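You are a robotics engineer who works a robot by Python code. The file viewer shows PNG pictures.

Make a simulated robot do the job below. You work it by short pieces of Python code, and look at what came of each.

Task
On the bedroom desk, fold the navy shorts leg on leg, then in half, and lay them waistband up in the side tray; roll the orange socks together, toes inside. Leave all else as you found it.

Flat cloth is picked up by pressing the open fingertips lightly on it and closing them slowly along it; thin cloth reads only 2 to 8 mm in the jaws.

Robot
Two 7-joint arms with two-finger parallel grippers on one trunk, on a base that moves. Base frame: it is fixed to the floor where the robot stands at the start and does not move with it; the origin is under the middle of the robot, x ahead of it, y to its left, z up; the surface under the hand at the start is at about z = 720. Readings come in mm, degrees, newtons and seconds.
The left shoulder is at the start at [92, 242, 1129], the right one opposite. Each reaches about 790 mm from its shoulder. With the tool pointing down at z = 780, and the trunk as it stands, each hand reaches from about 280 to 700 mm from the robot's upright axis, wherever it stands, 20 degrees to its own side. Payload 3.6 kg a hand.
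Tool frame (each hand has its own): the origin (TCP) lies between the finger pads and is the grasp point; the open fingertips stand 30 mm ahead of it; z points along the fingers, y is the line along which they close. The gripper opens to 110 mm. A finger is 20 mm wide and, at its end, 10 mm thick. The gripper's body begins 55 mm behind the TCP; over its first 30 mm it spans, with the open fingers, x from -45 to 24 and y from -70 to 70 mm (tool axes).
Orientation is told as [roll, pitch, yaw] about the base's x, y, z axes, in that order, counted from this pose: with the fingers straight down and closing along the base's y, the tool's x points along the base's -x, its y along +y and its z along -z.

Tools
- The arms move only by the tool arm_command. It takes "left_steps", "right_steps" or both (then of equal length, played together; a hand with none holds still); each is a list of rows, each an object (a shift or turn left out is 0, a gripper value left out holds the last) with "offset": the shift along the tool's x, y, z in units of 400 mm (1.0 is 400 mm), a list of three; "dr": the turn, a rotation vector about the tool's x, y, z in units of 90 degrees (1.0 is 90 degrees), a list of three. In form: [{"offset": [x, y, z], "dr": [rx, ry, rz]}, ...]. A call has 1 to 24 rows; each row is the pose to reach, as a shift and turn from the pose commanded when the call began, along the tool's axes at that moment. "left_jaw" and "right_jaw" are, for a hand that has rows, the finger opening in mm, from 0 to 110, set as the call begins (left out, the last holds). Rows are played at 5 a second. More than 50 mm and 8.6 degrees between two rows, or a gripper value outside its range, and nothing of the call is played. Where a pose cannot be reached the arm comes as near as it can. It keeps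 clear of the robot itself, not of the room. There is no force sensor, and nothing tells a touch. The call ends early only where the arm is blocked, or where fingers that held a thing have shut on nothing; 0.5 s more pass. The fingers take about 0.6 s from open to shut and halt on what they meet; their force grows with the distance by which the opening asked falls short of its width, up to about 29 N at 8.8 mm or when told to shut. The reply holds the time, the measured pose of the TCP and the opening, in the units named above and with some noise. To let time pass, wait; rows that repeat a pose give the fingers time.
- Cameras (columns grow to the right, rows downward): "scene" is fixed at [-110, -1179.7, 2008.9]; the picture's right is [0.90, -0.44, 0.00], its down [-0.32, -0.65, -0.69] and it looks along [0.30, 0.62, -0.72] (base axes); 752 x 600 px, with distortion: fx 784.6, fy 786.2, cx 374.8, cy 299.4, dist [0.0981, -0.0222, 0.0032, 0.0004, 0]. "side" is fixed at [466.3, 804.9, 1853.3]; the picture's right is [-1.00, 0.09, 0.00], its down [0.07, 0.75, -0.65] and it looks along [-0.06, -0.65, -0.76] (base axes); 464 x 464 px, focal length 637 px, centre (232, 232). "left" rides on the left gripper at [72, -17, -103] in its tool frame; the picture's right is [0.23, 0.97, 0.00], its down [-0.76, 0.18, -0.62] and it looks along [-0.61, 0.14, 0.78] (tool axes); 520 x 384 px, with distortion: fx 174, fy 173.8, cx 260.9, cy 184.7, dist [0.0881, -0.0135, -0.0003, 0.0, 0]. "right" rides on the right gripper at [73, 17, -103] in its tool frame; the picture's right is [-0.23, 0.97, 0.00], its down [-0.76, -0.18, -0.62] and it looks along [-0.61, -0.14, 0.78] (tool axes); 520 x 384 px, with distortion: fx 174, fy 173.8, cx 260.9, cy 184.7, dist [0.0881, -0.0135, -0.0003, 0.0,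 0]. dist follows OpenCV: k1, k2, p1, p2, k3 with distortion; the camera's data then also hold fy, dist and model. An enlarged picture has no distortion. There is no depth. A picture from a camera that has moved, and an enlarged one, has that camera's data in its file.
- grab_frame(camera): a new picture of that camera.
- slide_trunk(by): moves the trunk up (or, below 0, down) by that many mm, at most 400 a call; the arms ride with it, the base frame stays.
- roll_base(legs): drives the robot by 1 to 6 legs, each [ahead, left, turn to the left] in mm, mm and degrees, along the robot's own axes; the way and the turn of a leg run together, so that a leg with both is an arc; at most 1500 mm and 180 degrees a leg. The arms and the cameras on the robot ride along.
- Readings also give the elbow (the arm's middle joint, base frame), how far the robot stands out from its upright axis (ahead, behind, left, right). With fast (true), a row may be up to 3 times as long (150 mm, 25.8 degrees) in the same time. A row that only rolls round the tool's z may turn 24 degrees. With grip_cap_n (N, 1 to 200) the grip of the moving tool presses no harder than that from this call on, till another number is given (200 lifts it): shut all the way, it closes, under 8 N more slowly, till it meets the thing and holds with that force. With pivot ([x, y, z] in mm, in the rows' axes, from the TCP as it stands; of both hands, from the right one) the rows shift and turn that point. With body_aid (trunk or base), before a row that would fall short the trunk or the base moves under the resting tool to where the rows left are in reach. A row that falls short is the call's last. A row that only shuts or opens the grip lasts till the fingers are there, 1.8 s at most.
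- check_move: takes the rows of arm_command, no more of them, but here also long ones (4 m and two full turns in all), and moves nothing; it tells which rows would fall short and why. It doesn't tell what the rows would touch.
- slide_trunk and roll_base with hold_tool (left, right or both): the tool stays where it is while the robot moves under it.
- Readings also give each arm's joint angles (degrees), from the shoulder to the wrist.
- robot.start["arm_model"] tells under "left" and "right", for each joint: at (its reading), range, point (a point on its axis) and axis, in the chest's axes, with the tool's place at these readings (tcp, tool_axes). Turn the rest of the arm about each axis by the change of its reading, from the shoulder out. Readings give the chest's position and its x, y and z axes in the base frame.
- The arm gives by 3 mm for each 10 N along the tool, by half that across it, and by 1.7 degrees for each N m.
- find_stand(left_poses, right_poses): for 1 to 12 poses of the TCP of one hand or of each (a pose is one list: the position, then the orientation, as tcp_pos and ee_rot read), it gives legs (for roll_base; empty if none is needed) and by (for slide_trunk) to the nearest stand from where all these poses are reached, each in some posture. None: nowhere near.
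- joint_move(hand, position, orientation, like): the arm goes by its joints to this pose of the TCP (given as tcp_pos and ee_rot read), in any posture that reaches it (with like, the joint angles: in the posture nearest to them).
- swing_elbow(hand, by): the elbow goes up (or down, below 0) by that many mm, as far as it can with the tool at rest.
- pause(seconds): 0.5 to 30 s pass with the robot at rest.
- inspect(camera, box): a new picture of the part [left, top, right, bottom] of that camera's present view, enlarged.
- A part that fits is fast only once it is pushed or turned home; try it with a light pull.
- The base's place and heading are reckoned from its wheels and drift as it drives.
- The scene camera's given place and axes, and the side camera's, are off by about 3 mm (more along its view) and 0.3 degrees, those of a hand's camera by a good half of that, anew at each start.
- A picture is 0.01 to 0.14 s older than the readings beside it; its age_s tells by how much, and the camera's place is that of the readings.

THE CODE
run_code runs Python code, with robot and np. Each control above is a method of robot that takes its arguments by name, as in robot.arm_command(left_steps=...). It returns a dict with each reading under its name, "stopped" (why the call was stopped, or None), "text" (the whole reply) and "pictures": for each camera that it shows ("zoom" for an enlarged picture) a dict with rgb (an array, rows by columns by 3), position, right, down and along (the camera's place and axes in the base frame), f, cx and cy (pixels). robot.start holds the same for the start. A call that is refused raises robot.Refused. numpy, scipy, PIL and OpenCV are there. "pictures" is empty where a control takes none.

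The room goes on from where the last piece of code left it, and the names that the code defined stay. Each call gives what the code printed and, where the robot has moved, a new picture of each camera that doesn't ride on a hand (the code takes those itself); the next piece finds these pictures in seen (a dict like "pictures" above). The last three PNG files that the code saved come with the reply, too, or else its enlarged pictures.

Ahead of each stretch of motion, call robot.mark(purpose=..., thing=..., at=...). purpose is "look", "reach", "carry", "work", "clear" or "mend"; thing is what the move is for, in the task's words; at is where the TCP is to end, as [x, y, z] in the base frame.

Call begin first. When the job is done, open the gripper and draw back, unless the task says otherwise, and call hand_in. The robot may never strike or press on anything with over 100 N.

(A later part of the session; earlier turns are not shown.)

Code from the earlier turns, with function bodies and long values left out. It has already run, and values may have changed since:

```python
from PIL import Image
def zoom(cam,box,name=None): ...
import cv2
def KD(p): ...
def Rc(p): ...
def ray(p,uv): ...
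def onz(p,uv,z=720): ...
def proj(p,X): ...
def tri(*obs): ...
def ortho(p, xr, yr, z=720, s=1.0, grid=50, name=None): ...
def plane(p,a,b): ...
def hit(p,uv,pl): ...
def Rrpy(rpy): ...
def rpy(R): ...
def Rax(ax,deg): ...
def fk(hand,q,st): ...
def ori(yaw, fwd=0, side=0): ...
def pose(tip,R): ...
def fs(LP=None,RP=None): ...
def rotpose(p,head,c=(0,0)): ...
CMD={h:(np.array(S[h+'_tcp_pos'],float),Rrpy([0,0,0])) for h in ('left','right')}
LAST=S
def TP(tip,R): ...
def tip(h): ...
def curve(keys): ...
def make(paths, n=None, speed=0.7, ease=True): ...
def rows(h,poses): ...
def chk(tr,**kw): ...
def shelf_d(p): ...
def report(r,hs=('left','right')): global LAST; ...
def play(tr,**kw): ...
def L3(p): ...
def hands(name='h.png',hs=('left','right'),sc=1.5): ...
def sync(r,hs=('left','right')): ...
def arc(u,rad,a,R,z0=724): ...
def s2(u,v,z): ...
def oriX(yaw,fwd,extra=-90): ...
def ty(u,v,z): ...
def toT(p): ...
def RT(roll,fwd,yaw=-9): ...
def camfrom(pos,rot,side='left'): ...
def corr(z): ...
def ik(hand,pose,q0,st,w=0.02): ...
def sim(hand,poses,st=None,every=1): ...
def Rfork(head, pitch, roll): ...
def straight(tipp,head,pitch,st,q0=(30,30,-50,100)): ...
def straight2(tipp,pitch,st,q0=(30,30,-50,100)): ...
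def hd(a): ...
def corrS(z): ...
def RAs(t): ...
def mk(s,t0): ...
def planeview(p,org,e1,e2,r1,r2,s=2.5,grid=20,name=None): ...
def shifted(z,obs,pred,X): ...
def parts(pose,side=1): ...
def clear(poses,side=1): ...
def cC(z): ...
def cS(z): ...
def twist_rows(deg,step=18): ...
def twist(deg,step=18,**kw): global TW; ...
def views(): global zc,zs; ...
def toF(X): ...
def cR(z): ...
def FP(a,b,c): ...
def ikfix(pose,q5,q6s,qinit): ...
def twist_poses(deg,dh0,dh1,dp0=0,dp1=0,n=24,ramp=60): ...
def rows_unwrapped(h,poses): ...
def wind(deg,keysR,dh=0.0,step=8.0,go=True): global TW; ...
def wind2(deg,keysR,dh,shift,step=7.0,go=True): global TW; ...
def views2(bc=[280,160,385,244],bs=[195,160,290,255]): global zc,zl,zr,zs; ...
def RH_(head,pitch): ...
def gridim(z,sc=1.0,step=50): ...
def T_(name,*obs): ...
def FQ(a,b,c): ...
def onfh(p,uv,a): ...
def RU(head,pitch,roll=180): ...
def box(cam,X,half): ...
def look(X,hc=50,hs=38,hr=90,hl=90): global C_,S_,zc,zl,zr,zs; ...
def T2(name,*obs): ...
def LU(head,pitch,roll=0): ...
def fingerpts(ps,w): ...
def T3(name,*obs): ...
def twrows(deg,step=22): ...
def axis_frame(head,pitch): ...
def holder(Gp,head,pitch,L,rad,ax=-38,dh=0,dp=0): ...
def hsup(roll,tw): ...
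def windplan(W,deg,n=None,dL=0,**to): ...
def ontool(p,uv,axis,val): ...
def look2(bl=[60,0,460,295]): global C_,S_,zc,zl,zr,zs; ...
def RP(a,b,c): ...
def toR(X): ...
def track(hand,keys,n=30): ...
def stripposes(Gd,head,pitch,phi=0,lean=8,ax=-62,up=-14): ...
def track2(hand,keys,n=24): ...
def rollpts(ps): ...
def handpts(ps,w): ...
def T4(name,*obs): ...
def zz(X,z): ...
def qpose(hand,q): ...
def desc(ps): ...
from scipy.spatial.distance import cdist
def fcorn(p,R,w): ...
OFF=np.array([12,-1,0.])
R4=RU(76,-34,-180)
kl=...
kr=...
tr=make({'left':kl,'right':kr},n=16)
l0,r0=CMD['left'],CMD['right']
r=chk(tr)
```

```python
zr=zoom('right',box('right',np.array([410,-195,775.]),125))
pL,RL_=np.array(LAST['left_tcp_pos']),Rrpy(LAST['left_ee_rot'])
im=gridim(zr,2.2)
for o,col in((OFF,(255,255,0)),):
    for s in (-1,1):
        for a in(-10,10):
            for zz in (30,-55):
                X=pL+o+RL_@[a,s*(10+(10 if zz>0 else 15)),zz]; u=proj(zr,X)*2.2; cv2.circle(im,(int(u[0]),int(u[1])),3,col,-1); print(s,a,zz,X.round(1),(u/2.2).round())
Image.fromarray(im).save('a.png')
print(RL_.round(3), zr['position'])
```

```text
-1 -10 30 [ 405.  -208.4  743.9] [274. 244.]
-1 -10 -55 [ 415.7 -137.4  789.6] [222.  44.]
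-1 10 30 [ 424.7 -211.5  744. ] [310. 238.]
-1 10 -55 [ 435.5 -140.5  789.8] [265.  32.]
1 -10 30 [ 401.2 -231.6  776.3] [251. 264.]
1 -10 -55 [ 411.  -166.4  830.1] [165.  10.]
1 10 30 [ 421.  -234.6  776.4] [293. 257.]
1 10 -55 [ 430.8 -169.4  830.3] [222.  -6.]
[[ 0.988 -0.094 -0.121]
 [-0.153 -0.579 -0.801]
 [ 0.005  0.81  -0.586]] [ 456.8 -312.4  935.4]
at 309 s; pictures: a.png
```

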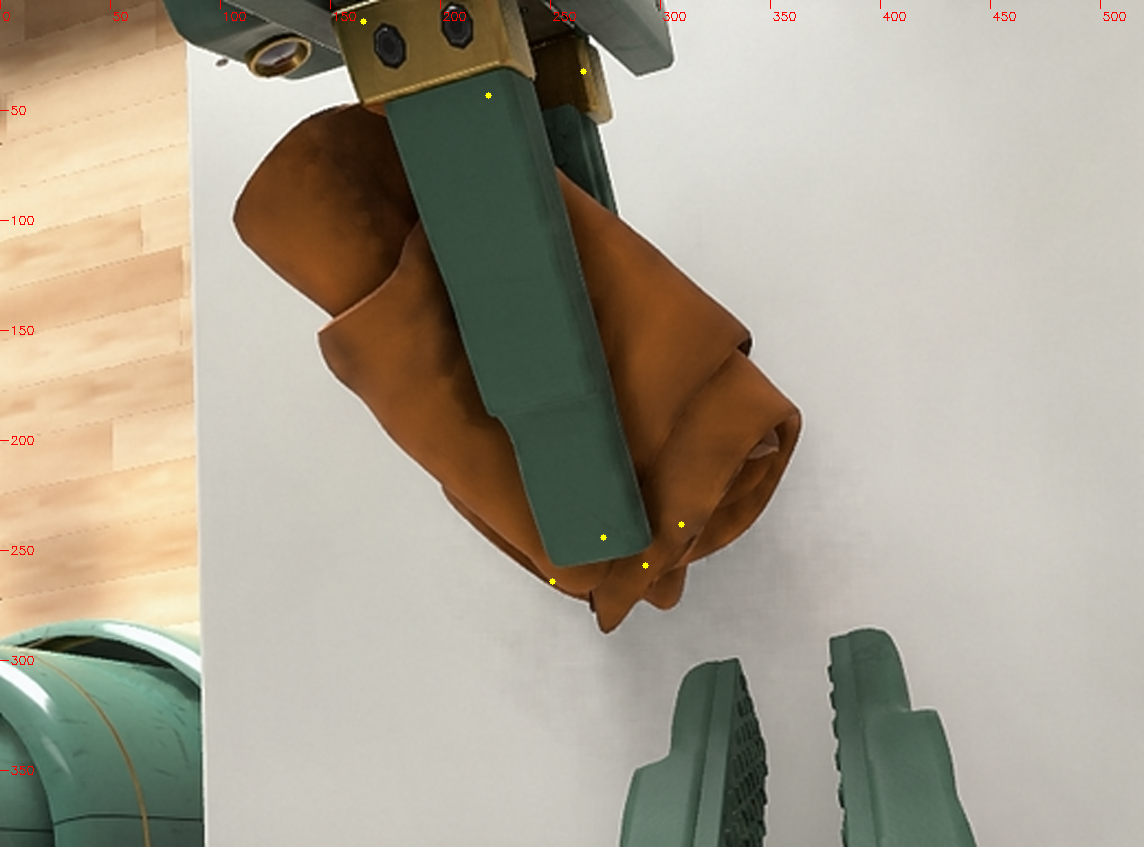

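```python
for nm,uv,c in [('up tip far',(296,249),[10,20,30]),('up tip near',(253,257),[-10,20,30])]:
    X0=pL+RL_@c; X=onz(zr,uv,X0[2]); print(nm,(X-X0).round(1))
OFF=np.array([12,3,0.])
def intool(p,uv,yy,off=None):
    off=OFF if off is None else off
    o,d=ray(p,uv); o=RL_.T@(o-off-pL); d=RL_.T@d; X=o+d*(yy-o[1])/d[1]; return X
for nm,uv in {'heel tip':(107,98),'heel back':(160,48),'leg near back':(145,152),'near mid':(200,220),'near front':(266,270),'horn':(276,287),'horn2':(305,277),'t1 far':(363,190),'leg far front':(341,156),'leg far back':(255,78),'leg edge':(292,215)}.items():
    print(nm,[(intool(zr,uv,yy)-[0,0,30]).round().tolist() for yy in(-8,0,8)],(pL+OFF+RL_@intool(zr,uv,0)).round())
```

```text
up tip far [14.   2.3  0. ]
up tip near [13.6  2.   0. ]
heel tip [[-63.0, -8.0, -71.0], [-58.0, 0.0, -69.0], [-53.0, 8.0, -68.0]] [ 364. -153.  800.]
heel back [[-31.0, -8.0, -82.0], [-28.0, 0.0, -80.0], [-24.0, 8.0, -78.0]] [ 395. -149.  807.]
leg near back [[-55.0, -8.0, -49.0], [-51.0, 0.0, -48.0], [-46.0, 8.0, -47.0]] [ 369. -171.  788.]
near mid [[-41.0, -8.0, -16.0], [-37.0, 0.0, -17.0], [-33.0, 8.0, -17.0]] [ 379. -199.  770.]
near front [[-15.0, -8.0, 14.0], [-12.0, 0.0, 12.0], [-9.0, 8.0, 10.0]] [ 400. -225.  753.]
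horn [[-12.0, -8.0, 24.0], [-9.0, 0.0, 21.0], [-6.0, 8.0, 19.0]] [ 402. -233.  748.]
horn2 [[6.0, -8.0, 21.0], [8.0, 0.0, 18.0], [10.0, 8.0, 16.0]] [ 418. -233.  749.]
t1 far [[43.0, -8.0, -16.0], [44.0, 0.0, -16.0], [45.0, 8.0, -17.0]] [ 458. -211.  770.]
leg far front [[36.0, -8.0, -31.0], [37.0, 0.0, -31.0], [38.0, 8.0, -31.0]] [ 453. -198.  779.]
leg far back [[5.0, -8.0, -65.0], [7.0, 0.0, -64.0], [9.0, 8.0, -63.0]] [ 428. -167.  798.]
leg edge [[7.0, -8.0, -11.0], [9.0, 0.0, -11.0], [11.0, 8.0, -12.0]] [ 423. -210.  767.]
at 309 s; pictures: none, as the robot has not moved
```

```python
OFF=np.array([13.5,2,0.])
RF=LU(-108,-36,-102); F=np.array([388,-219,741.5]); PF=TP(F,RF)
print('low',handpts(PF,20)[:,2].min().round(1), RF.round(2))
lobe=F+RF@[29,4,-22]+OFF; print('lobe',lobe.round(1))
RP=RU(88,-48,-180)
def lowedge2tip(P,R): return np.asarray(P,float)+10*R[:,0]
Pin=lowedge2tip([lobe[0],lobe[1],742],RP); print('pin tip',Pin.round(1))
kl=[TP([390,-220,752],LU(-105,-36,-97)),PF]
kr=[TP(Pin+[6,-32,42],RU(87,-48,-180)),TP(Pin+[2,-10,30],RP)]
tr=make({'left':kl,'right':kr},n=7)
sim('left',tr['left'],every=3); sim('right',tr['right']+[TP(Pin,RP)],every=3); print(clear(tr['left'],-1),clear(tr['right']+[TP(Pin,RP)],1))
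def fp2(ps,w):
    p,R=ps; out=[]
    for s in(-1,1):
        for zz in np.arange(-55,30.1,2.5):
            th=10 if zz>12 else 15
            for a in(-10,-5,0,5,10):
                for b in (0,th/2,th): out.append(p+R@[a,s*(w/2+b),zz])
    return np.array(out)
def hh(pr,wr,pl,wl):
    pl=(pl[0]+OFF,pl[1]); return round(cdist(np.vstack([fp2(pr,wr),handpts(pr,wr)]),np.vstack([fp2(pl,wl),handpts(pl,wl)])).min(),1)
print([hh(p,2,l,20) for p,l in zip(tr['right'],tr['left'])], hh(TP(Pin,RP),2,PF,20))
for w,dx in((30,0),(40,-3),(50,-10),(60,-20)):
    print(w,hh(TP(Pin,RP),2,(PF[0]+RF@[dx,(w-20)/2,0],RF),w))
r=chk(tr)
```

```text
low 723.2 [[ 0.97  0.02 -0.25]
 [-0.19 -0.61 -0.77]
 [-0.17  0.79 -0.59]]
lobe [ 435.2 -207.9  752.7]
pin tip [ 435.4 -200.5  748.7]
0 [ 106.   12. -146.   94. -126.  -28.  127.] e 0.0 elb [ 370.  109. 1127.] wr [429. -45. 889.] shelf 169
3 [ 105.   11. -147.   91. -132.  -32.  138.] e 0.0 elb [ 371.  102. 1121.] wr [435. -48. 882.] shelf 162
6 [ 103.   10. -147.   88. -137.  -35.  148.] e 0.0 elb [ 372.   97. 1110.] wr [443. -50. 871.] shelf 154
0 [ 116.   32. -147.  106.    5.   14. -116.] e 0.0 elb [ 335. -575. 1173.] wr [ 432. -416.  951.] shelf 108
3 [ 116.   26. -146.  105.    7.   12. -113.] e 0.0 elb [ 348. -547. 1176.] wr [ 434. -382.  954.] shelf 111
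6 [ 113.   23. -144.  103.    8.   10. -112.] e 0.0 elb [ 357. -528. 1164.] wr [ 432. -358.  942.] shelf 117
7 [ 107.   21. -142.   99.    8.    8. -113.] e 0.0 elb [ 362. -520. 1134.] wr [ 430. -348.  912.] shelf 120
('shelf', (141, 4, 'wrist'), 'desk', (13, 6, 'b-')) ('shelf', (62, 0, 'wrist'), 'desk', (56, 7, 'box'))
[np.float64(35.5), np.float64(31.6), np.float64(25.2), np.float64(20.0), np.float64(14.5), np.float64(8.2), np.float64(3.7)] 1.2
30 1.1
40 2.8
50 9.4
60 16.5
every row is in reach
at 309 s; pictures: scene, side
```

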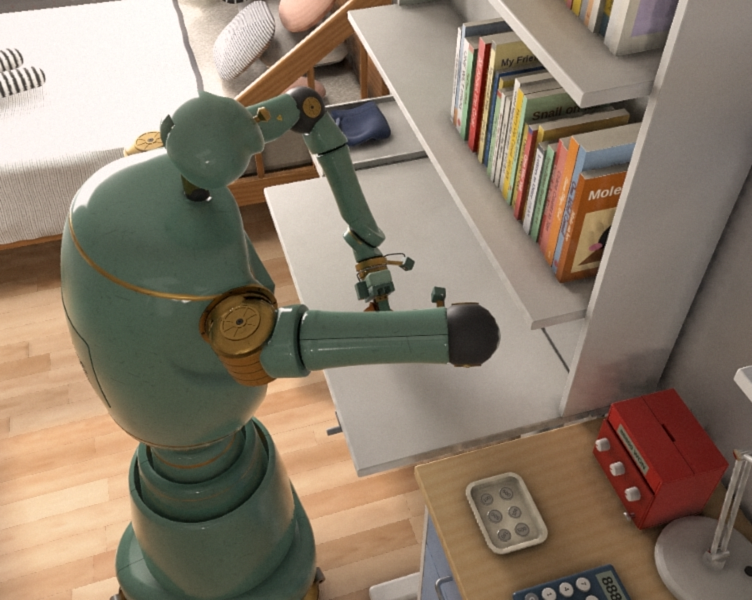

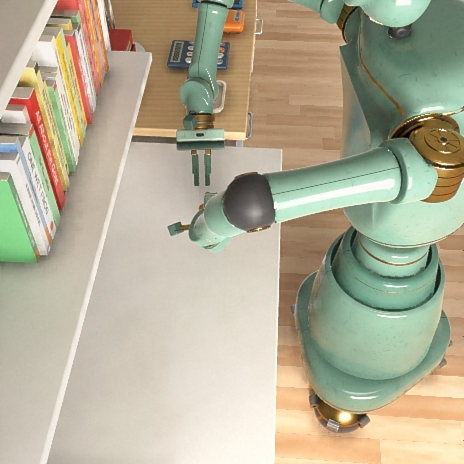

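```python
RF=LU(-108,-36,-97); F=np.array([382,-219,741.]); PF=TP(F,RF)
print('low',handpts(PF,20)[:,2].min().round(1))
lobe=F+RF@[31,4,-25]+OFF; print('lobe',lobe.round(1))
RP=RU(99,-47,-180)
Pin=lowedge2tip([lobe[0],lobe[1],743],RP); print('pin tip',Pin.round(1))
kl=[TP([388,-220,752],LU(-105,-36,-94)),PF]
kr=[TP(Pin+[10,-38,40],RU(93,-47,-180)),TP(Pin+[3,-14,32],RP)]
tr=make({'left':kl,'right':kr},n=7)
sim('left',tr['left'],every=3); sim('right',tr['right']+[TP(Pin,RP)],every=3); print(clear(tr['left'],-1),clear(tr['right']+[TP(Pin,RP)],1))
print([float(hh(p,2,l,20)) for p,l in zip(tr['right'],tr['left'])], hh(TP(Pin,RP),2,PF,20))
for w,dx in((30,0),(40,-3),(50,-10),(60,-20)):
    print(w,hh(TP(Pin,RP),2,(PF[0]+RF@[dx,(w-20)/2,0],RF),w))
r=chk(tr)
```

```text
low 723.2
lobe [ 431.4 -207.5  755.9]
pin tip [ 430.3 -200.3  749.8]
0 [ 106.   12. -146.   94. -126.  -28.  127.] e 0.0 elb [ 370.  109. 1126.] wr [429. -45. 888.] shelf 169
3 [ 104.   11. -147.   92. -133.  -32.  136.] e 0.0 elb [ 371.  102. 1120.] wr [434. -48. 881.] shelf 163
6 [ 103.   10. -147.   89. -137.  -34.  141.] e 0.0 elb [ 371.   98. 1110.] wr [437. -50. 870.] shelf 160
0 [ 116.   32. -147.  105.    4.   15. -116.] e 0.0 elb [ 335. -574. 1172.] wr [ 434. -417.  950.] shelf 105
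3 [ 115.   26. -146.  101.    2.   20. -117.] e 0.0 elb [ 349. -545. 1172.] wr [ 449. -387.  951.] shelf 96
6 [ 113.   21. -145.   98.    0.   24. -119.] e 0.0 elb [ 359. -521. 1165.] wr [ 457. -363.  943.] shelf 92
7 [ 107.   19. -143.   94.    1.   22. -120.] e 0.0 elb [ 365. -509. 1135.] wr [ 454. -349.  911.] shelf 97
('shelf', (143, 3, 'wrist'), 'desk', (12, 6, 'b-')) ('shelf', (49, 4, 'wrist'), 'desk', (55, 7, 'box'))
[36.0, 32.4, 27.5, 23.0, 18.6, 13.8, 10.1] 4.6
30 4.9
40 9.6
50 16.4
60 25.6
every row is in reach
at 309 s; pictures: scene, side
```

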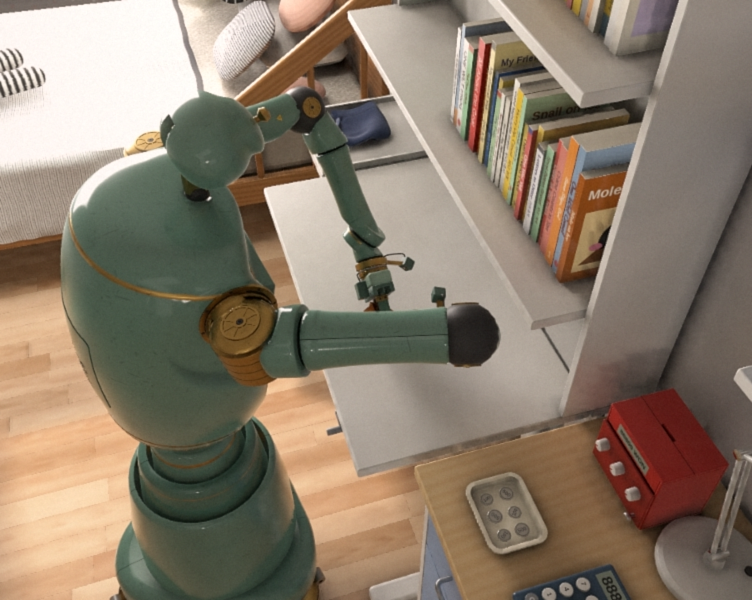

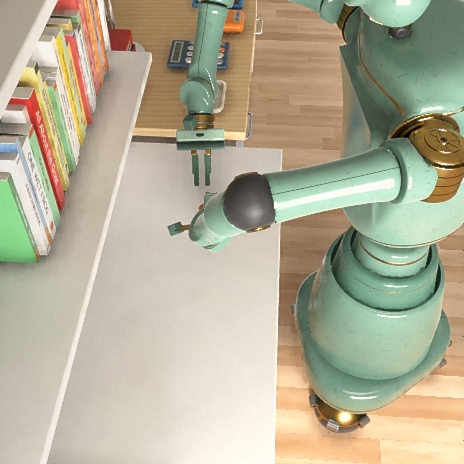

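```python
kl=[TP([382,-219.5,754],LU(-106,-36,-95)),PF]
tr=make({'left':kl,'right':kr},n=7)
print([float(hh(p,2,l,20)) for p,l in zip(tr['right'],tr['left'])])
r=chk(tr)
if 'every row is in reach' in r['text']:
    robot.mark(purpose='carry',thing='orange socks (set the roll down cuffs underneath)',at=[float(v) for v in PF[0]])
    play(tr,right_jaw=0)
    zr=zoom('right',box('right',np.array([405,-200,760.]),115)); zl=zoom('left',box('left',np.array([390,-205,750.]),120))
    Image.fromarray(gridim(zr,2.2)).save('a.png'); Image.fromarray(gridim(zl,2.2)).save('b.png')
```

```text
[36.6, 34.4, 30.9, 26.0, 20.2, 14.5, 10.1]
every row is in reach
left tcp [ 389.8 -196.6  758.7] rot [53.7, -5.4, 166.1] tip [ 382.4 -219.7  741. ] err [ 0.3 -0.7  0.1] [ 0.  -0.3 -0. ] w 19.2 elb [371.0, 98.9, 1110.1] q [102.3, 10.0, -146.5, 88.9, -137.7, -33.7, 141.5]
right tcp [ 437.  -234.   803.9] rot [0.2, 43.0, -80.5] tip [ 433.7 -213.8  782. ] err [0.5 0.5 0.1] [ 0.  -0.1  0.4] w 0.0 elb [359.0, -520.0, 1165.0] q [112.9, 21.2, -145.0, 97.3, 0.6, 24.5, -119.8]
t 311.2 base [-30.0, -184.2, 0.2] chest [42.8, -182.5, 1133.8]
["left joints allow a turn about the tool's z of: [330.0, -30.0]", "right joints allow a turn about the tool's z of: [290.0, -100.0]"]
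at 311 s; pictures: scene, side, a.png, b.png
```

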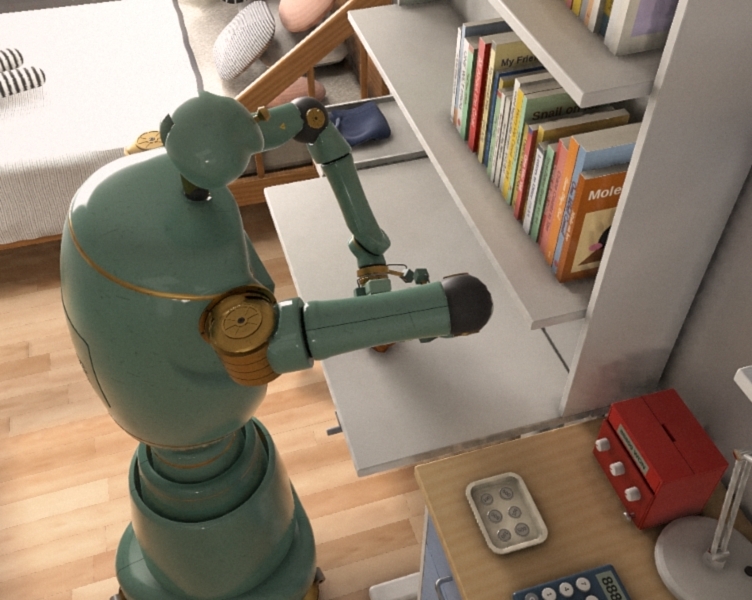

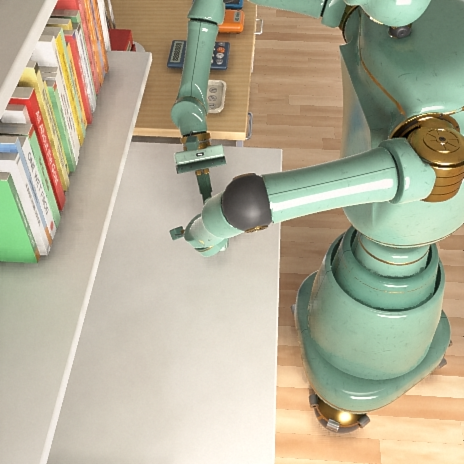

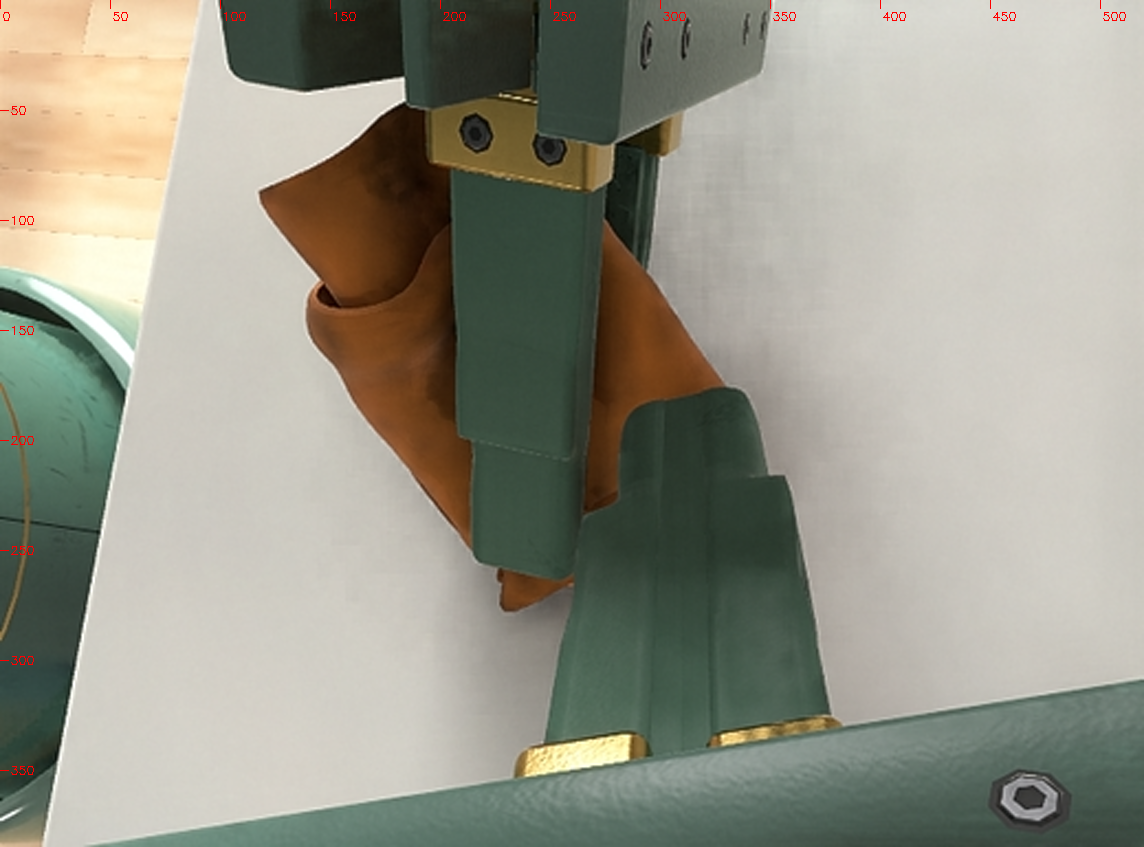

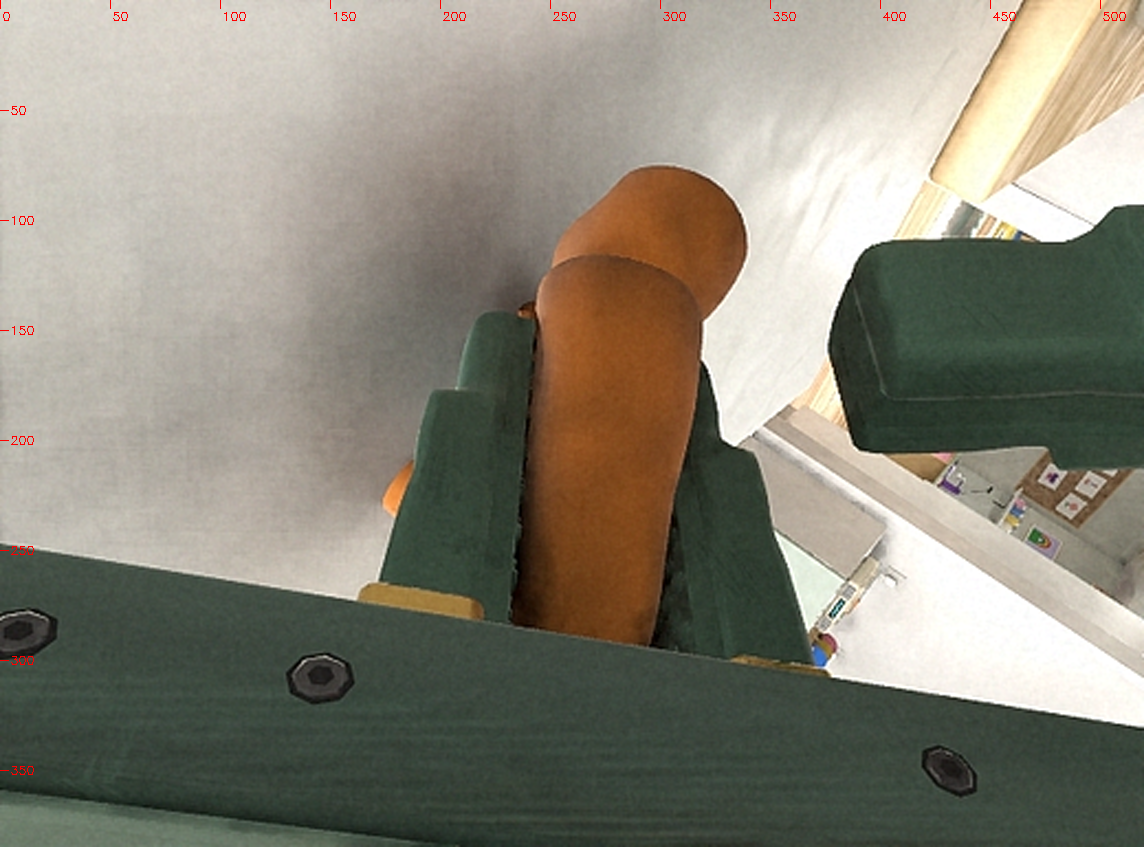

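```python
pL,RL_=np.array(LAST['left_tcp_pos']),Rrpy(LAST['left_ee_rot']); pR,RR_=np.array(LAST['right_tcp_pos']),Rrpy(LAST['right_ee_rot'])
# upper finger's step line (16 mm behind tip) and tip corners
for nm,uv,c in [('up tip far',(260,263),[10,21,29]),('up tip near',(215,254),[-10,21,29]),('step far',(261,209),[10,26,14]),('step near',(208,198),[-10,26,14])]:
    X0=pL+RL_@c; X=onz(zr,uv,X0[2]); print(nm,(X-X0).round(1))
for s in(-1,1):
    for a in(-10,10):
        X=pR+RR_@[a,s*11,30]; print(s,a,X.round(1),proj(zr,X).round(),proj(zl,X-OFF).round())
def inR(P): return RL_.T@(np.asarray(P)-OFF-pL)-[0,0,30]
for s in(-1,1):
    for a in(-10,10): print('pin corner in left tool',s,a,inR(Pin+RP@[a,s*12,0]).round(1))
for nm,uv in {'far back':(275,100),'far mid':(329,176)}.items(): print(nm,[(intool(zr,uv,yy)-[0,0,30]).round().tolist() for yy in(-8,0,8)])
```

```text
up tip far [14.9  2.2  0. ]
up tip near [14.3  1.6  0. ]
step far [15.5 14.4  0. ]
step near [12.9 14.7  0. ]
-1 -10 [ 424.1 -222.8  775.1] [293. 236.] [370. 159.]
-1 10 [ 421.7 -208.4  788.8] [279. 190.] [382. 213.]
1 -10 [ 445.8 -219.2  775.2] [349. 225.] [394. 104.]
1 10 [ 443.4 -204.8  788.8] [339. 177.] [411. 163.]
pin corner in left tool -1 -10 [ 20.8  -4.9 -13.4]
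pin corner in left tool -1 10 [ 13.8  -2.4 -32. ]
pin corner in left tool 1 -10 [ 42.8  -8.8 -22.2]
pin corner in left tool 1 10 [ 35.8  -6.3 -40.7]
far back [[4.0, -8.0, -63.0], [6.0, 0.0, -64.0], [8.0, 8.0, -66.0]]
far mid [[32.0, -8.0, -36.0], [32.0, 0.0, -39.0], [33.0, 8.0, -42.0]]
at 311 s; pictures: none, as the robot has not moved
```

```python
OFF=np.array([14.5,2,0.])
RF2=LU(-108,-36,-113); F2=np.array([382,-219,741.5]); PF2=TP(F2,RF2)
print('low',handpts(PF2,20)[:,2].min().round(1),[ (PF2[0]+RF2@[a,-70,-55]).round() for a in(-45,24)], (PF2[0]+RF2@[72,-17,-103]).round())
for c in ([43,0,-16],[37,0,-31],[32,0,-39],[22,0,-20],[32,10,-24],[10,-10,-24],[10,10,-24],[10,25,-26],[10,20,0]): print(c,(F2+RF2@c+OFF).round(1))
RP2=RU(101,-47,-170)
for dx in (0,2,4):
    le=F2+RF2@[31,6,-25]+OFF+[dx,0,0]; Pin=lowedge2tip([le[0],le[1],739.5],RP2)
    print(dx,'pin',Pin.round(1),hh(TP(Pin,RP2),4,PF2,20),[(RF2.T@(Pin+RP2@[a,s*12,0]-OFF-F2)).round().tolist() for s in(-1,1) for a in(-10,10)])
```

```text
low 722.7 [array([ 346., -106.,  754.]), array([ 412., -111.,  732.])] [ 480. -111.  784.]
[43, 0, -16] [ 441.2 -207.5  737.3]
[37, 0, -31] [ 439.3 -195.6  748. ]
[32, 0, -39] [ 436.5 -189.1  754.3]
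[22, 0, -20] [ 422.3 -203.1  746.3]
[32, 10, -24] [ 434.8 -207.   752.9]
[10, -10, -24] [ 409.9 -192.8  745. ]
[10, 10, -24] [ 414.  -205.5  759.9]
[10, 25, -26] [ 417.6 -213.5  772.2]
[10, 20, 0] [ 410.1 -230.4  753.2]
0 pin [ 433.6 -196.2  746.2] 1.8 [[23.0, -3.0, -16.0], [18.0, -3.0, -35.0], [46.0, -2.0, -21.0], [42.0, -1.0, -40.0]]
2 pin [ 435.6 -196.2  746.2] 3.7 [[25.0, -3.0, -16.0], [20.0, -2.0, -36.0], [48.0, -1.0, -22.0], [44.0, -0.0, -41.0]]
4 pin [ 437.6 -196.2  746.2] 5.6 [[27.0, -3.0, -17.0], [22.0, -2.0, -36.0], [50.0, -1.0, -22.0], [45.0, -0.0, -41.0]]
at 311 s; pictures: none, as the robot has not moved
```

```python
le=F2+RF2@[31,6,-25]+OFF+[3,0,0]; Pin=lowedge2tip([le[0],le[1],740.5],RP2)
kl=[TP(F2,LU(-108,-36,-110)),PF2]
kr=[TP(Pin+[2,-6,20],RU(100,-47,-173)),TP(Pin,RP2)]
tr=make({'left':kl,'right':kr},n=7)
cl=[float(hh(p,4,l,20)) for p,l in zip(tr['right'],tr['left'])]; print(cl)
print(clear(tr['left'],-1),clear(tr['right'],1)); sim('left',tr['left'],every=6); sim('right',tr['right'],every=6)
r=chk(tr)
if 'every row is in reach' in r['text'] and min(cl)>3:
    robot.mark(purpose='work',thing='orange socks (steady the roll on the desk)',at=[float(v) for v in kr[-1][0]])
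    play(tr)
    zr=zoom('right',box('right',np.array([410,-195,750.]),115)); zl=zoom('left',box('left',np.array([395,-205,745.]),130))
    Image.fromarray(gridim(zr,2.2)).save('a.png'); Image.fromarray(gridim(zl,2.2)).save('b.png')
    zc=zoom('scene',box('scene',np.array([405,-205,745.]),45)); Image.fromarray(gridim(zc,1.3)).save('c.png')
```

```text
[9.1, 8.4, 6.8, 6.6, 6.4, 4.8, 4.5]
('shelf', (146, 0, 'wrist'), 'desk', (13, 0, 'b-')) ('shelf', (47, 1, 'wrist'), 'desk', (53, 6, 'box'))
0 [ 102.   10. -147.   89. -137.  -34.  143.] e 0.0 elb [ 371.   98. 1110.] wr [437. -50. 870.] shelf 160
6 [ 102.   10. -147.   89. -137.  -34.  157.] e 0.0 elb [ 371.   98. 1111.] wr [437. -50. 871.] shelf 160
0 [ 113.   21. -145.   97.    1.   25. -119.] e 0.0 elb [ 360. -518. 1165.] wr [ 459. -362.  942.] shelf 90
6 [ 107.   16. -145.   90.    4.   26. -115.] e 0.0 elb [ 368. -494. 1136.] wr [ 465. -344.  908.] shelf 86
every row is in reach
left tcp [ 389.6 -196.2  758.7] rot [51.6, -18.2, 176.1] tip [ 382.2 -219.3  741. ] err [ 0.1 -0.3 -0.4] [ 0.1 -0.2  0.1] w 19.2 elb [370.9, 98.0, 1111.9] q [102.9, 9.7, -147.1, 89.4, -136.4, -33.9, 156.7]
right tcp [ 440.9 -215.6  769.4] rot [-9.3, 42.3, -92.3] tip [ 436.9 -195.5  747.5] err [0.4 0.7 0.2] [0.1 0.1 0.3] w 0.0 elb [366.0, -504.8, 1127.0] q [105.5, 18.6, -141.3, 90.1, -6.5, 26.1, -106.8]
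t 312.9 base [-30.0, -184.2, 0.2] chest [43.3, -182.6, 1132.6]
["left joints allow a turn about the tool's z of: [340.0, -10.0]", "right joints allow a turn about the tool's z of: [290.0, -100.0]"]
at 313 s; pictures: scene, side, a.png, b.png, c.png
```

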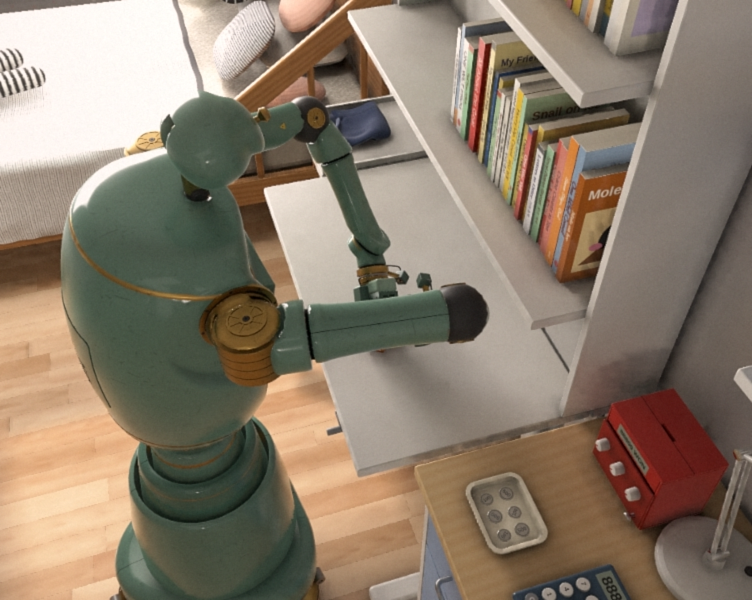

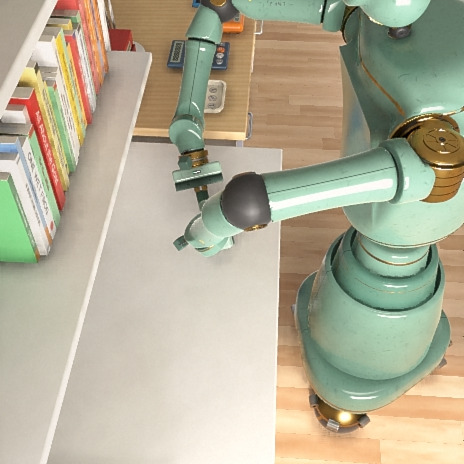

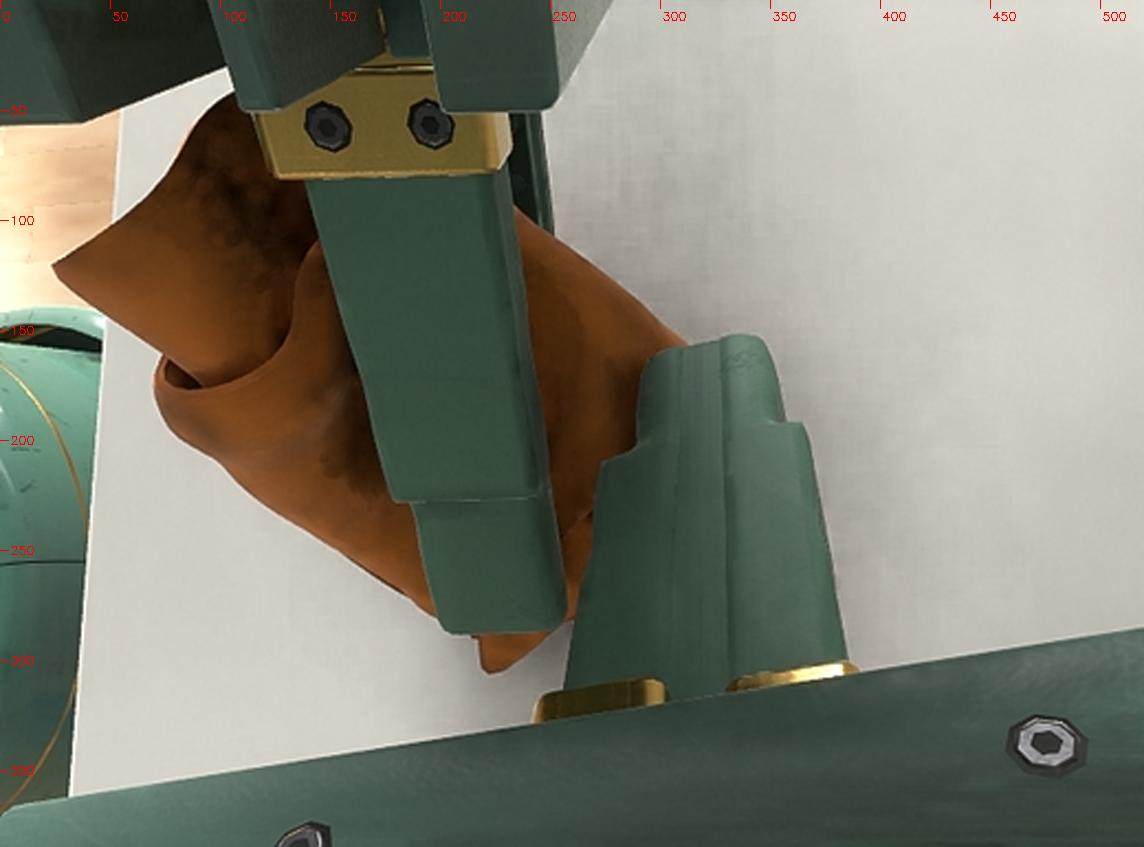

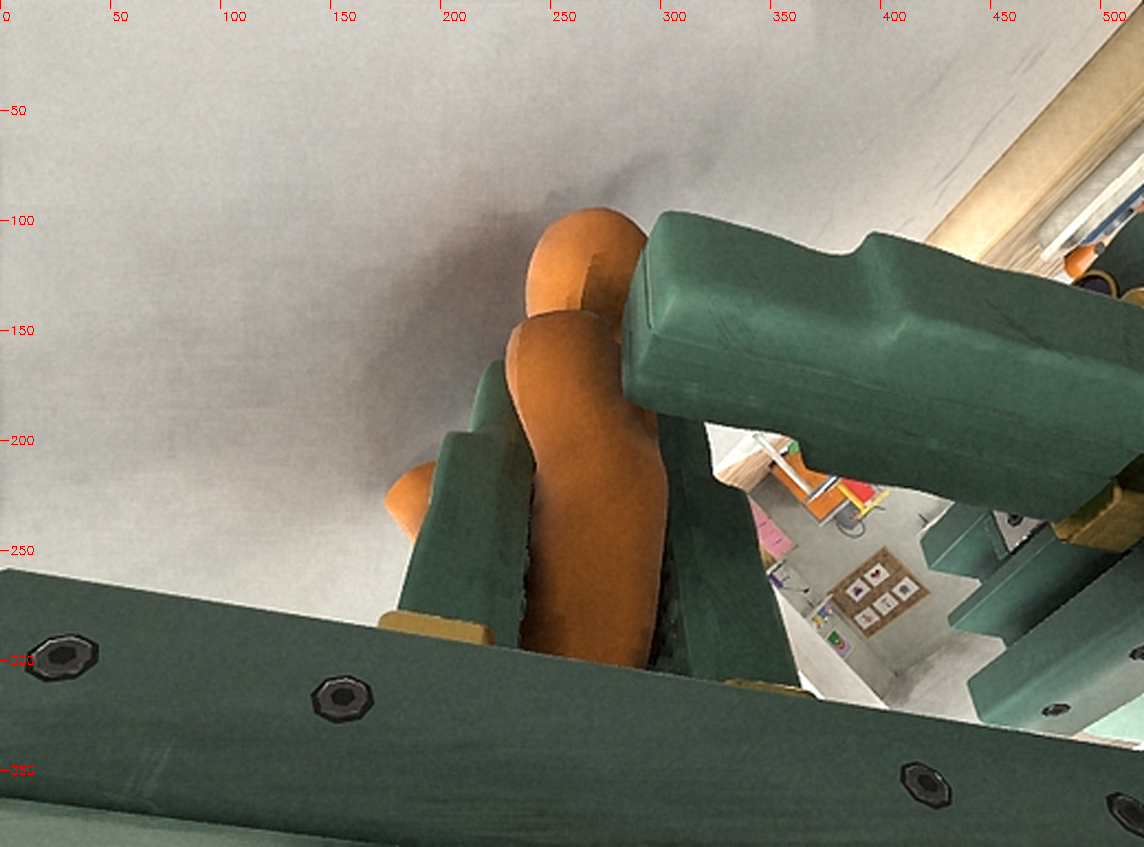

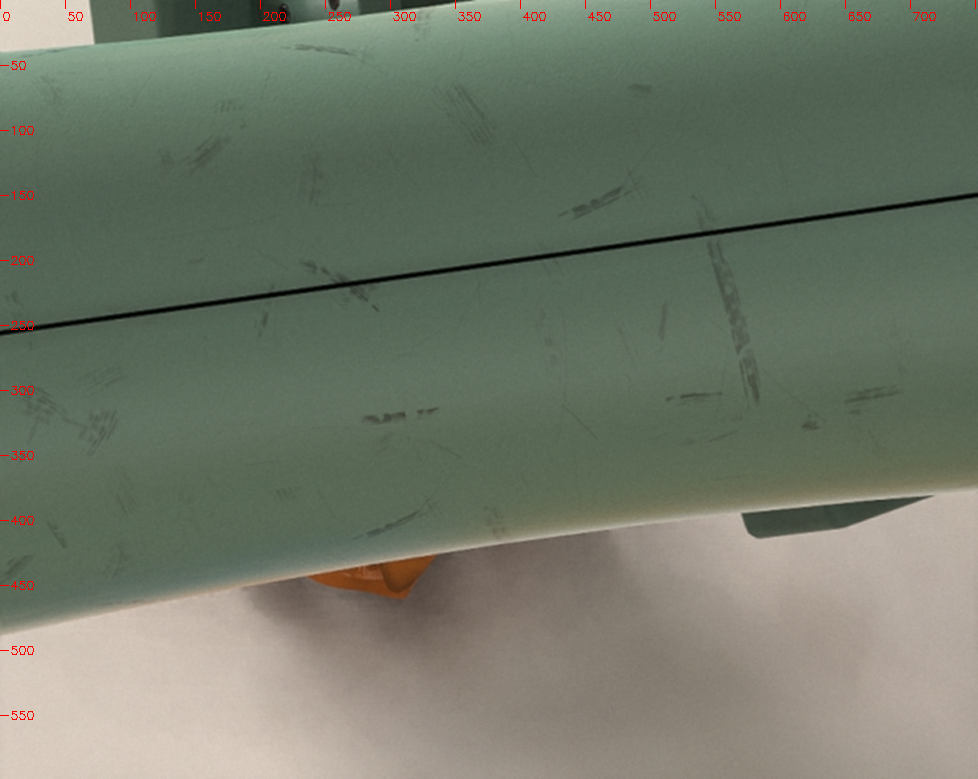

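```python
pL,RL_=np.array(LAST['left_tcp_pos']),Rrpy(LAST['left_ee_rot']); pR,RR_=np.array(LAST['right_tcp_pos']),Rrpy(LAST['right_ee_rot'])
def atx(p,uv,x,off):
    o,d=ray(p,uv); o=o+off; return (o+d*(x-o[0])/d[0]).round(1)
for nm,uv in {'t1 under':(238,130),'t1 under front':(250,103),'leg under':(230,165),'t1 top':(287,125),'pin low far':(302,97),'pin lead far':(298,186),'cuff':(175,228)}.items(): print(nm,[atx(zl,uv,x,OFF).tolist() for x in (428,438,448)])
for s in(-1,1):
    for a in(-10,10):
        X=pR+RR_@[a,s*11,30]; print(s,a,X.round(1),proj(zl,X-OFF).round())
# left exit: keep the lower fingertip on a planned path while the jaws open and the hand untwists
def Lpose(low,R,w): return TP(np.asarray(low,float)+R@[0,w/2+5,0],R)   # low = centre of lower finger's end
low0=F2+RF2@[0,-15,0]; print('low0',low0.round(1))
for dl,roll,w in(([0,0,0],-113,20),([-1,0,0],-108,28),([-3,0,0],-102,36),([-12,3,0],-98,45),([-30,8,0],-95,55)):
    P=Lpose(low0+dl,LU(-108,-36,roll),w); print(dl,roll,w,hh(TP(Pin+[-1,0,-6],RP2),2,P,w),handpts(P,w)[:,2].min().round(1))
```

```text
t1 under [[428.0, -193.5, 731.8], [438.0, -181.0, 739.6], [448.0, -168.5, 747.4]]
t1 under front [[428.0, -208.5, 722.3], [438.0, -193.8, 731.5], [448.0, -179.1, 740.7]]
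leg under [[428.0, -180.0, 742.6], [438.0, -169.5, 748.8], [448.0, -159.0, 755.0]]
t1 top [[428.0, -215.4, 735.5], [438.0, -199.7, 742.7], [448.0, -184.0, 750.0]]
pin low far [[428.0, -237.1, 725.1], [438.0, -218.2, 733.9], [448.0, -199.2, 742.7]]
pin lead far [[428.0, -196.1, 757.9], [438.0, -183.3, 761.9], [448.0, -170.4, 765.8]]
cuff [[428.0, -152.2, 753.1], [438.0, -145.8, 757.8], [448.0, -139.4, 762.4]]
-1 -10 [ 425.7 -203.6  742.1] [276. 150.]
-1 10 [ 426.3 -188.9  755.5] [276. 191.]
1 -10 [ 447.5 -202.1  739.5] [299.  90.]
1 10 [ 448.  -187.3  752.9] [303. 130.]
low0 [ 378.9 -209.5  730.3]
[0, 0, 0] -113 20 6.0 722.7
[-1, 0, 0] -108 28 10.2 723.2
[-3, 0, 0] -102 36 16.1 723.9
[-12, 3, 0] -98 45 25.7 724.4
[-30, 8, 0] -95 55 26.8 724.8
at 313 s; pictures: none, as the robot has not moved
```

```python
Pin2=Pin+[-2,1.5,-7]
L_=[Lpose(low0+[0,0,1.0],LU(-108,-36,-111),25),Lpose(low0+[-0.5,0,1],LU(-108,-36,-108),30),Lpose(low0+[-1,0,1],LU(-108,-36,-105),34),Lpose(low0+[-2,0,0.5],LU(-108,-36,-103),34)]
R_=[TP(Pin+(Pin2-Pin)*s,RP2) for s in (0.45,0.85,1,1)]
tr={'left':L_,'right':R_}
print([float(hh(p,2,l,w)) for p,l,w in zip(R_,L_,(34,34,34,34))],[float(hh(p,2,l,w)) for p,l,w in zip(R_,L_,(25,30,34,34))])
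r=chk(tr)
if 'every row is in reach' in r['text']:
    robot.mark(purpose='clear',thing='orange socks (let go of the roll, steadied by the other hand)',at=[float(v) for v in L_[-1][0]])
    play(tr,left_jaw=34)
    zr=zoom('right',box('right',np.array([410,-195,750.]),115)); zl=zoom('left',box('left',np.array([395,-205,745.]),130))
    Image.fromarray(gridim(zr,2.2)).save('a.png'); Image.fromarray(gridim(zl,2.2)).save('b.png')
```

```text
[6.7, 9.3, 11.8, 14.0] [6.8, 9.2, 11.8, 14.0]
every row is in reach
left tcp [ 385.5 -200.4  765. ] rot [53.4, -10.3, 169.8] tip [ 378.1 -223.5  747.4] err [ 0.3 -0.5 -0.8] [-0.1 -0.2  0.1] w 34.2 elb [371.1, 103.1, 1113.1] q [103.0, 10.8, -145.2, 91.0, -139.1, -31.9, 147.9]
right tcp [ 438.9 -214.4  762.7] rot [-9.2, 42.3, -92.3] tip [ 434.9 -194.3  740.8] err [0.4 0.4 0.5] [ 0.1 -0.   0.3] w 0.0 elb [365.9, -503.9, 1120.9] q [104.4, 18.4, -141.0, 89.5, -6.6, 25.6, -106.9]
t 314.2 base [-30.0, -184.2, 0.2] chest [43.2, -182.6, 1132.6]
["left joints allow a turn about the tool's z of: [330.0, -20.0]", "right joints allow a turn about the tool's z of: [290.0, -100.0]"]
at 314 s; pictures: scene, side, a.png, b.png
```

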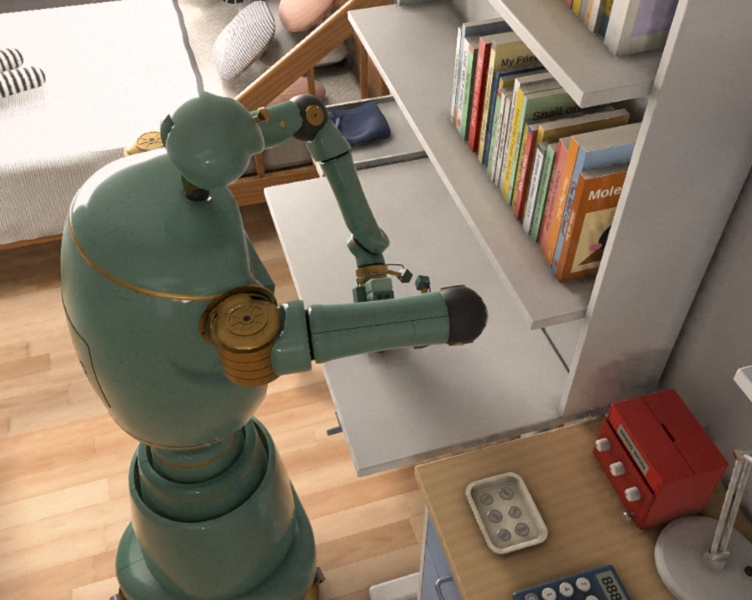

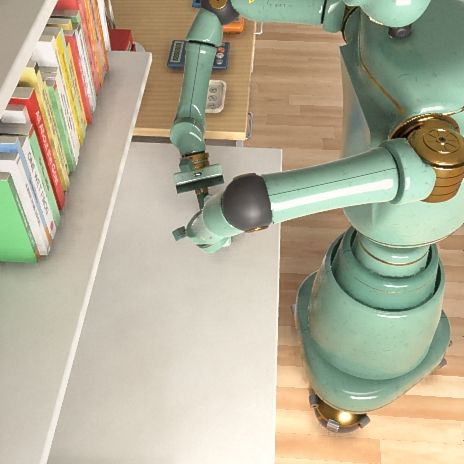

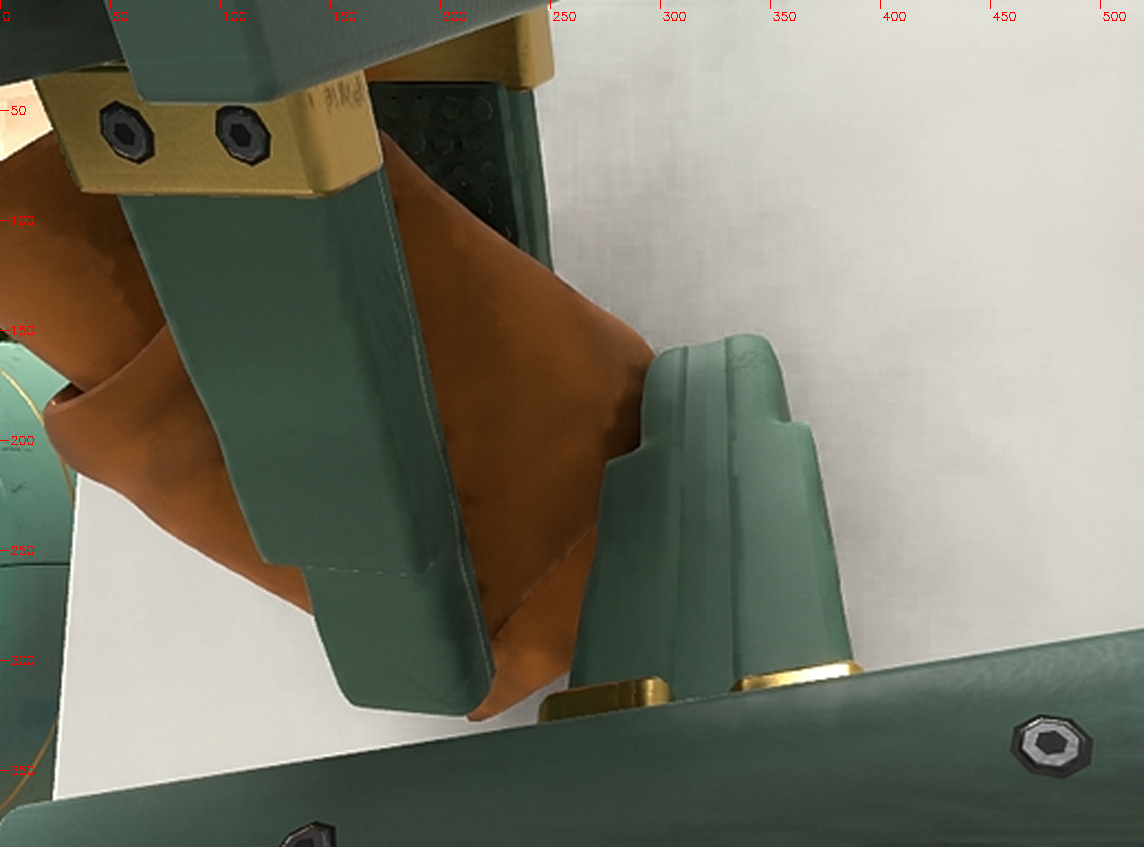

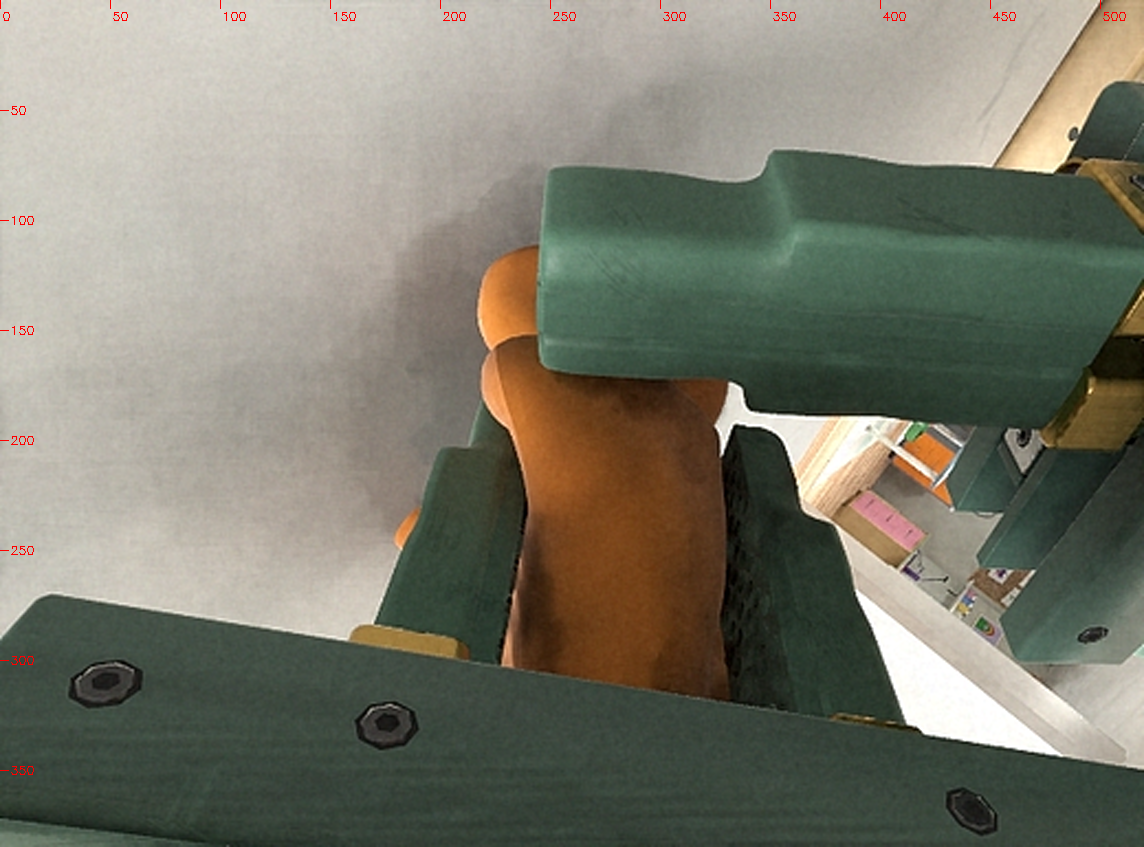

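```python
pL,RL_=np.array(LAST['left_tcp_pos']),Rrpy(LAST['left_ee_rot']); pR,RR_=np.array(LAST['right_tcp_pos']),Rrpy(LAST['right_ee_rot'])
zl=zoom('left',box('left',np.array([412,-200,735.]),70)); zr=zoom('right',box('right',np.array([412,-195,745.]),150))
im=gridim(zl,2.2)
for s in(-1,1):
    for a in(-10,10):
        X=pR+RR_@[a,s*11,30]; u=proj(zl,X-OFF); D=X.copy(); D[2]=720; v=proj(zl,D-OFF); print(s,a,X.round(1),u.round(),v.round())
        cv2.circle(im,tuple((u*2.2).astype(int).tolist()),4,(255,255,0),-1); cv2.circle(im,tuple((v*2.2).astype(int).tolist()),4,(255,0,0),-1)
Image.fromarray(im).save('b.png'); Image.fromarray(gridim(zr,2.2)).save('a.png')
zs=zoom('side',box('side',np.array([405,-200,740.]),38)); Image.fromarray(gridim(zs,1.5)).save('c.png')
```

```text
-1 -10 [ 423.7 -202.4  735.4] [276. 198.] [218. 151.]
-1 10 [ 424.3 -187.6  748.8] [271. 269.] [154. 171.]
1 -10 [ 445.5 -200.9  732.8] [281.  72.] [225.  31.]
1 10 [ 446.1 -186.2  746.2] [276. 140.] [149.  43.]
at 314 s; pictures: b.png, a.png, c.png
```

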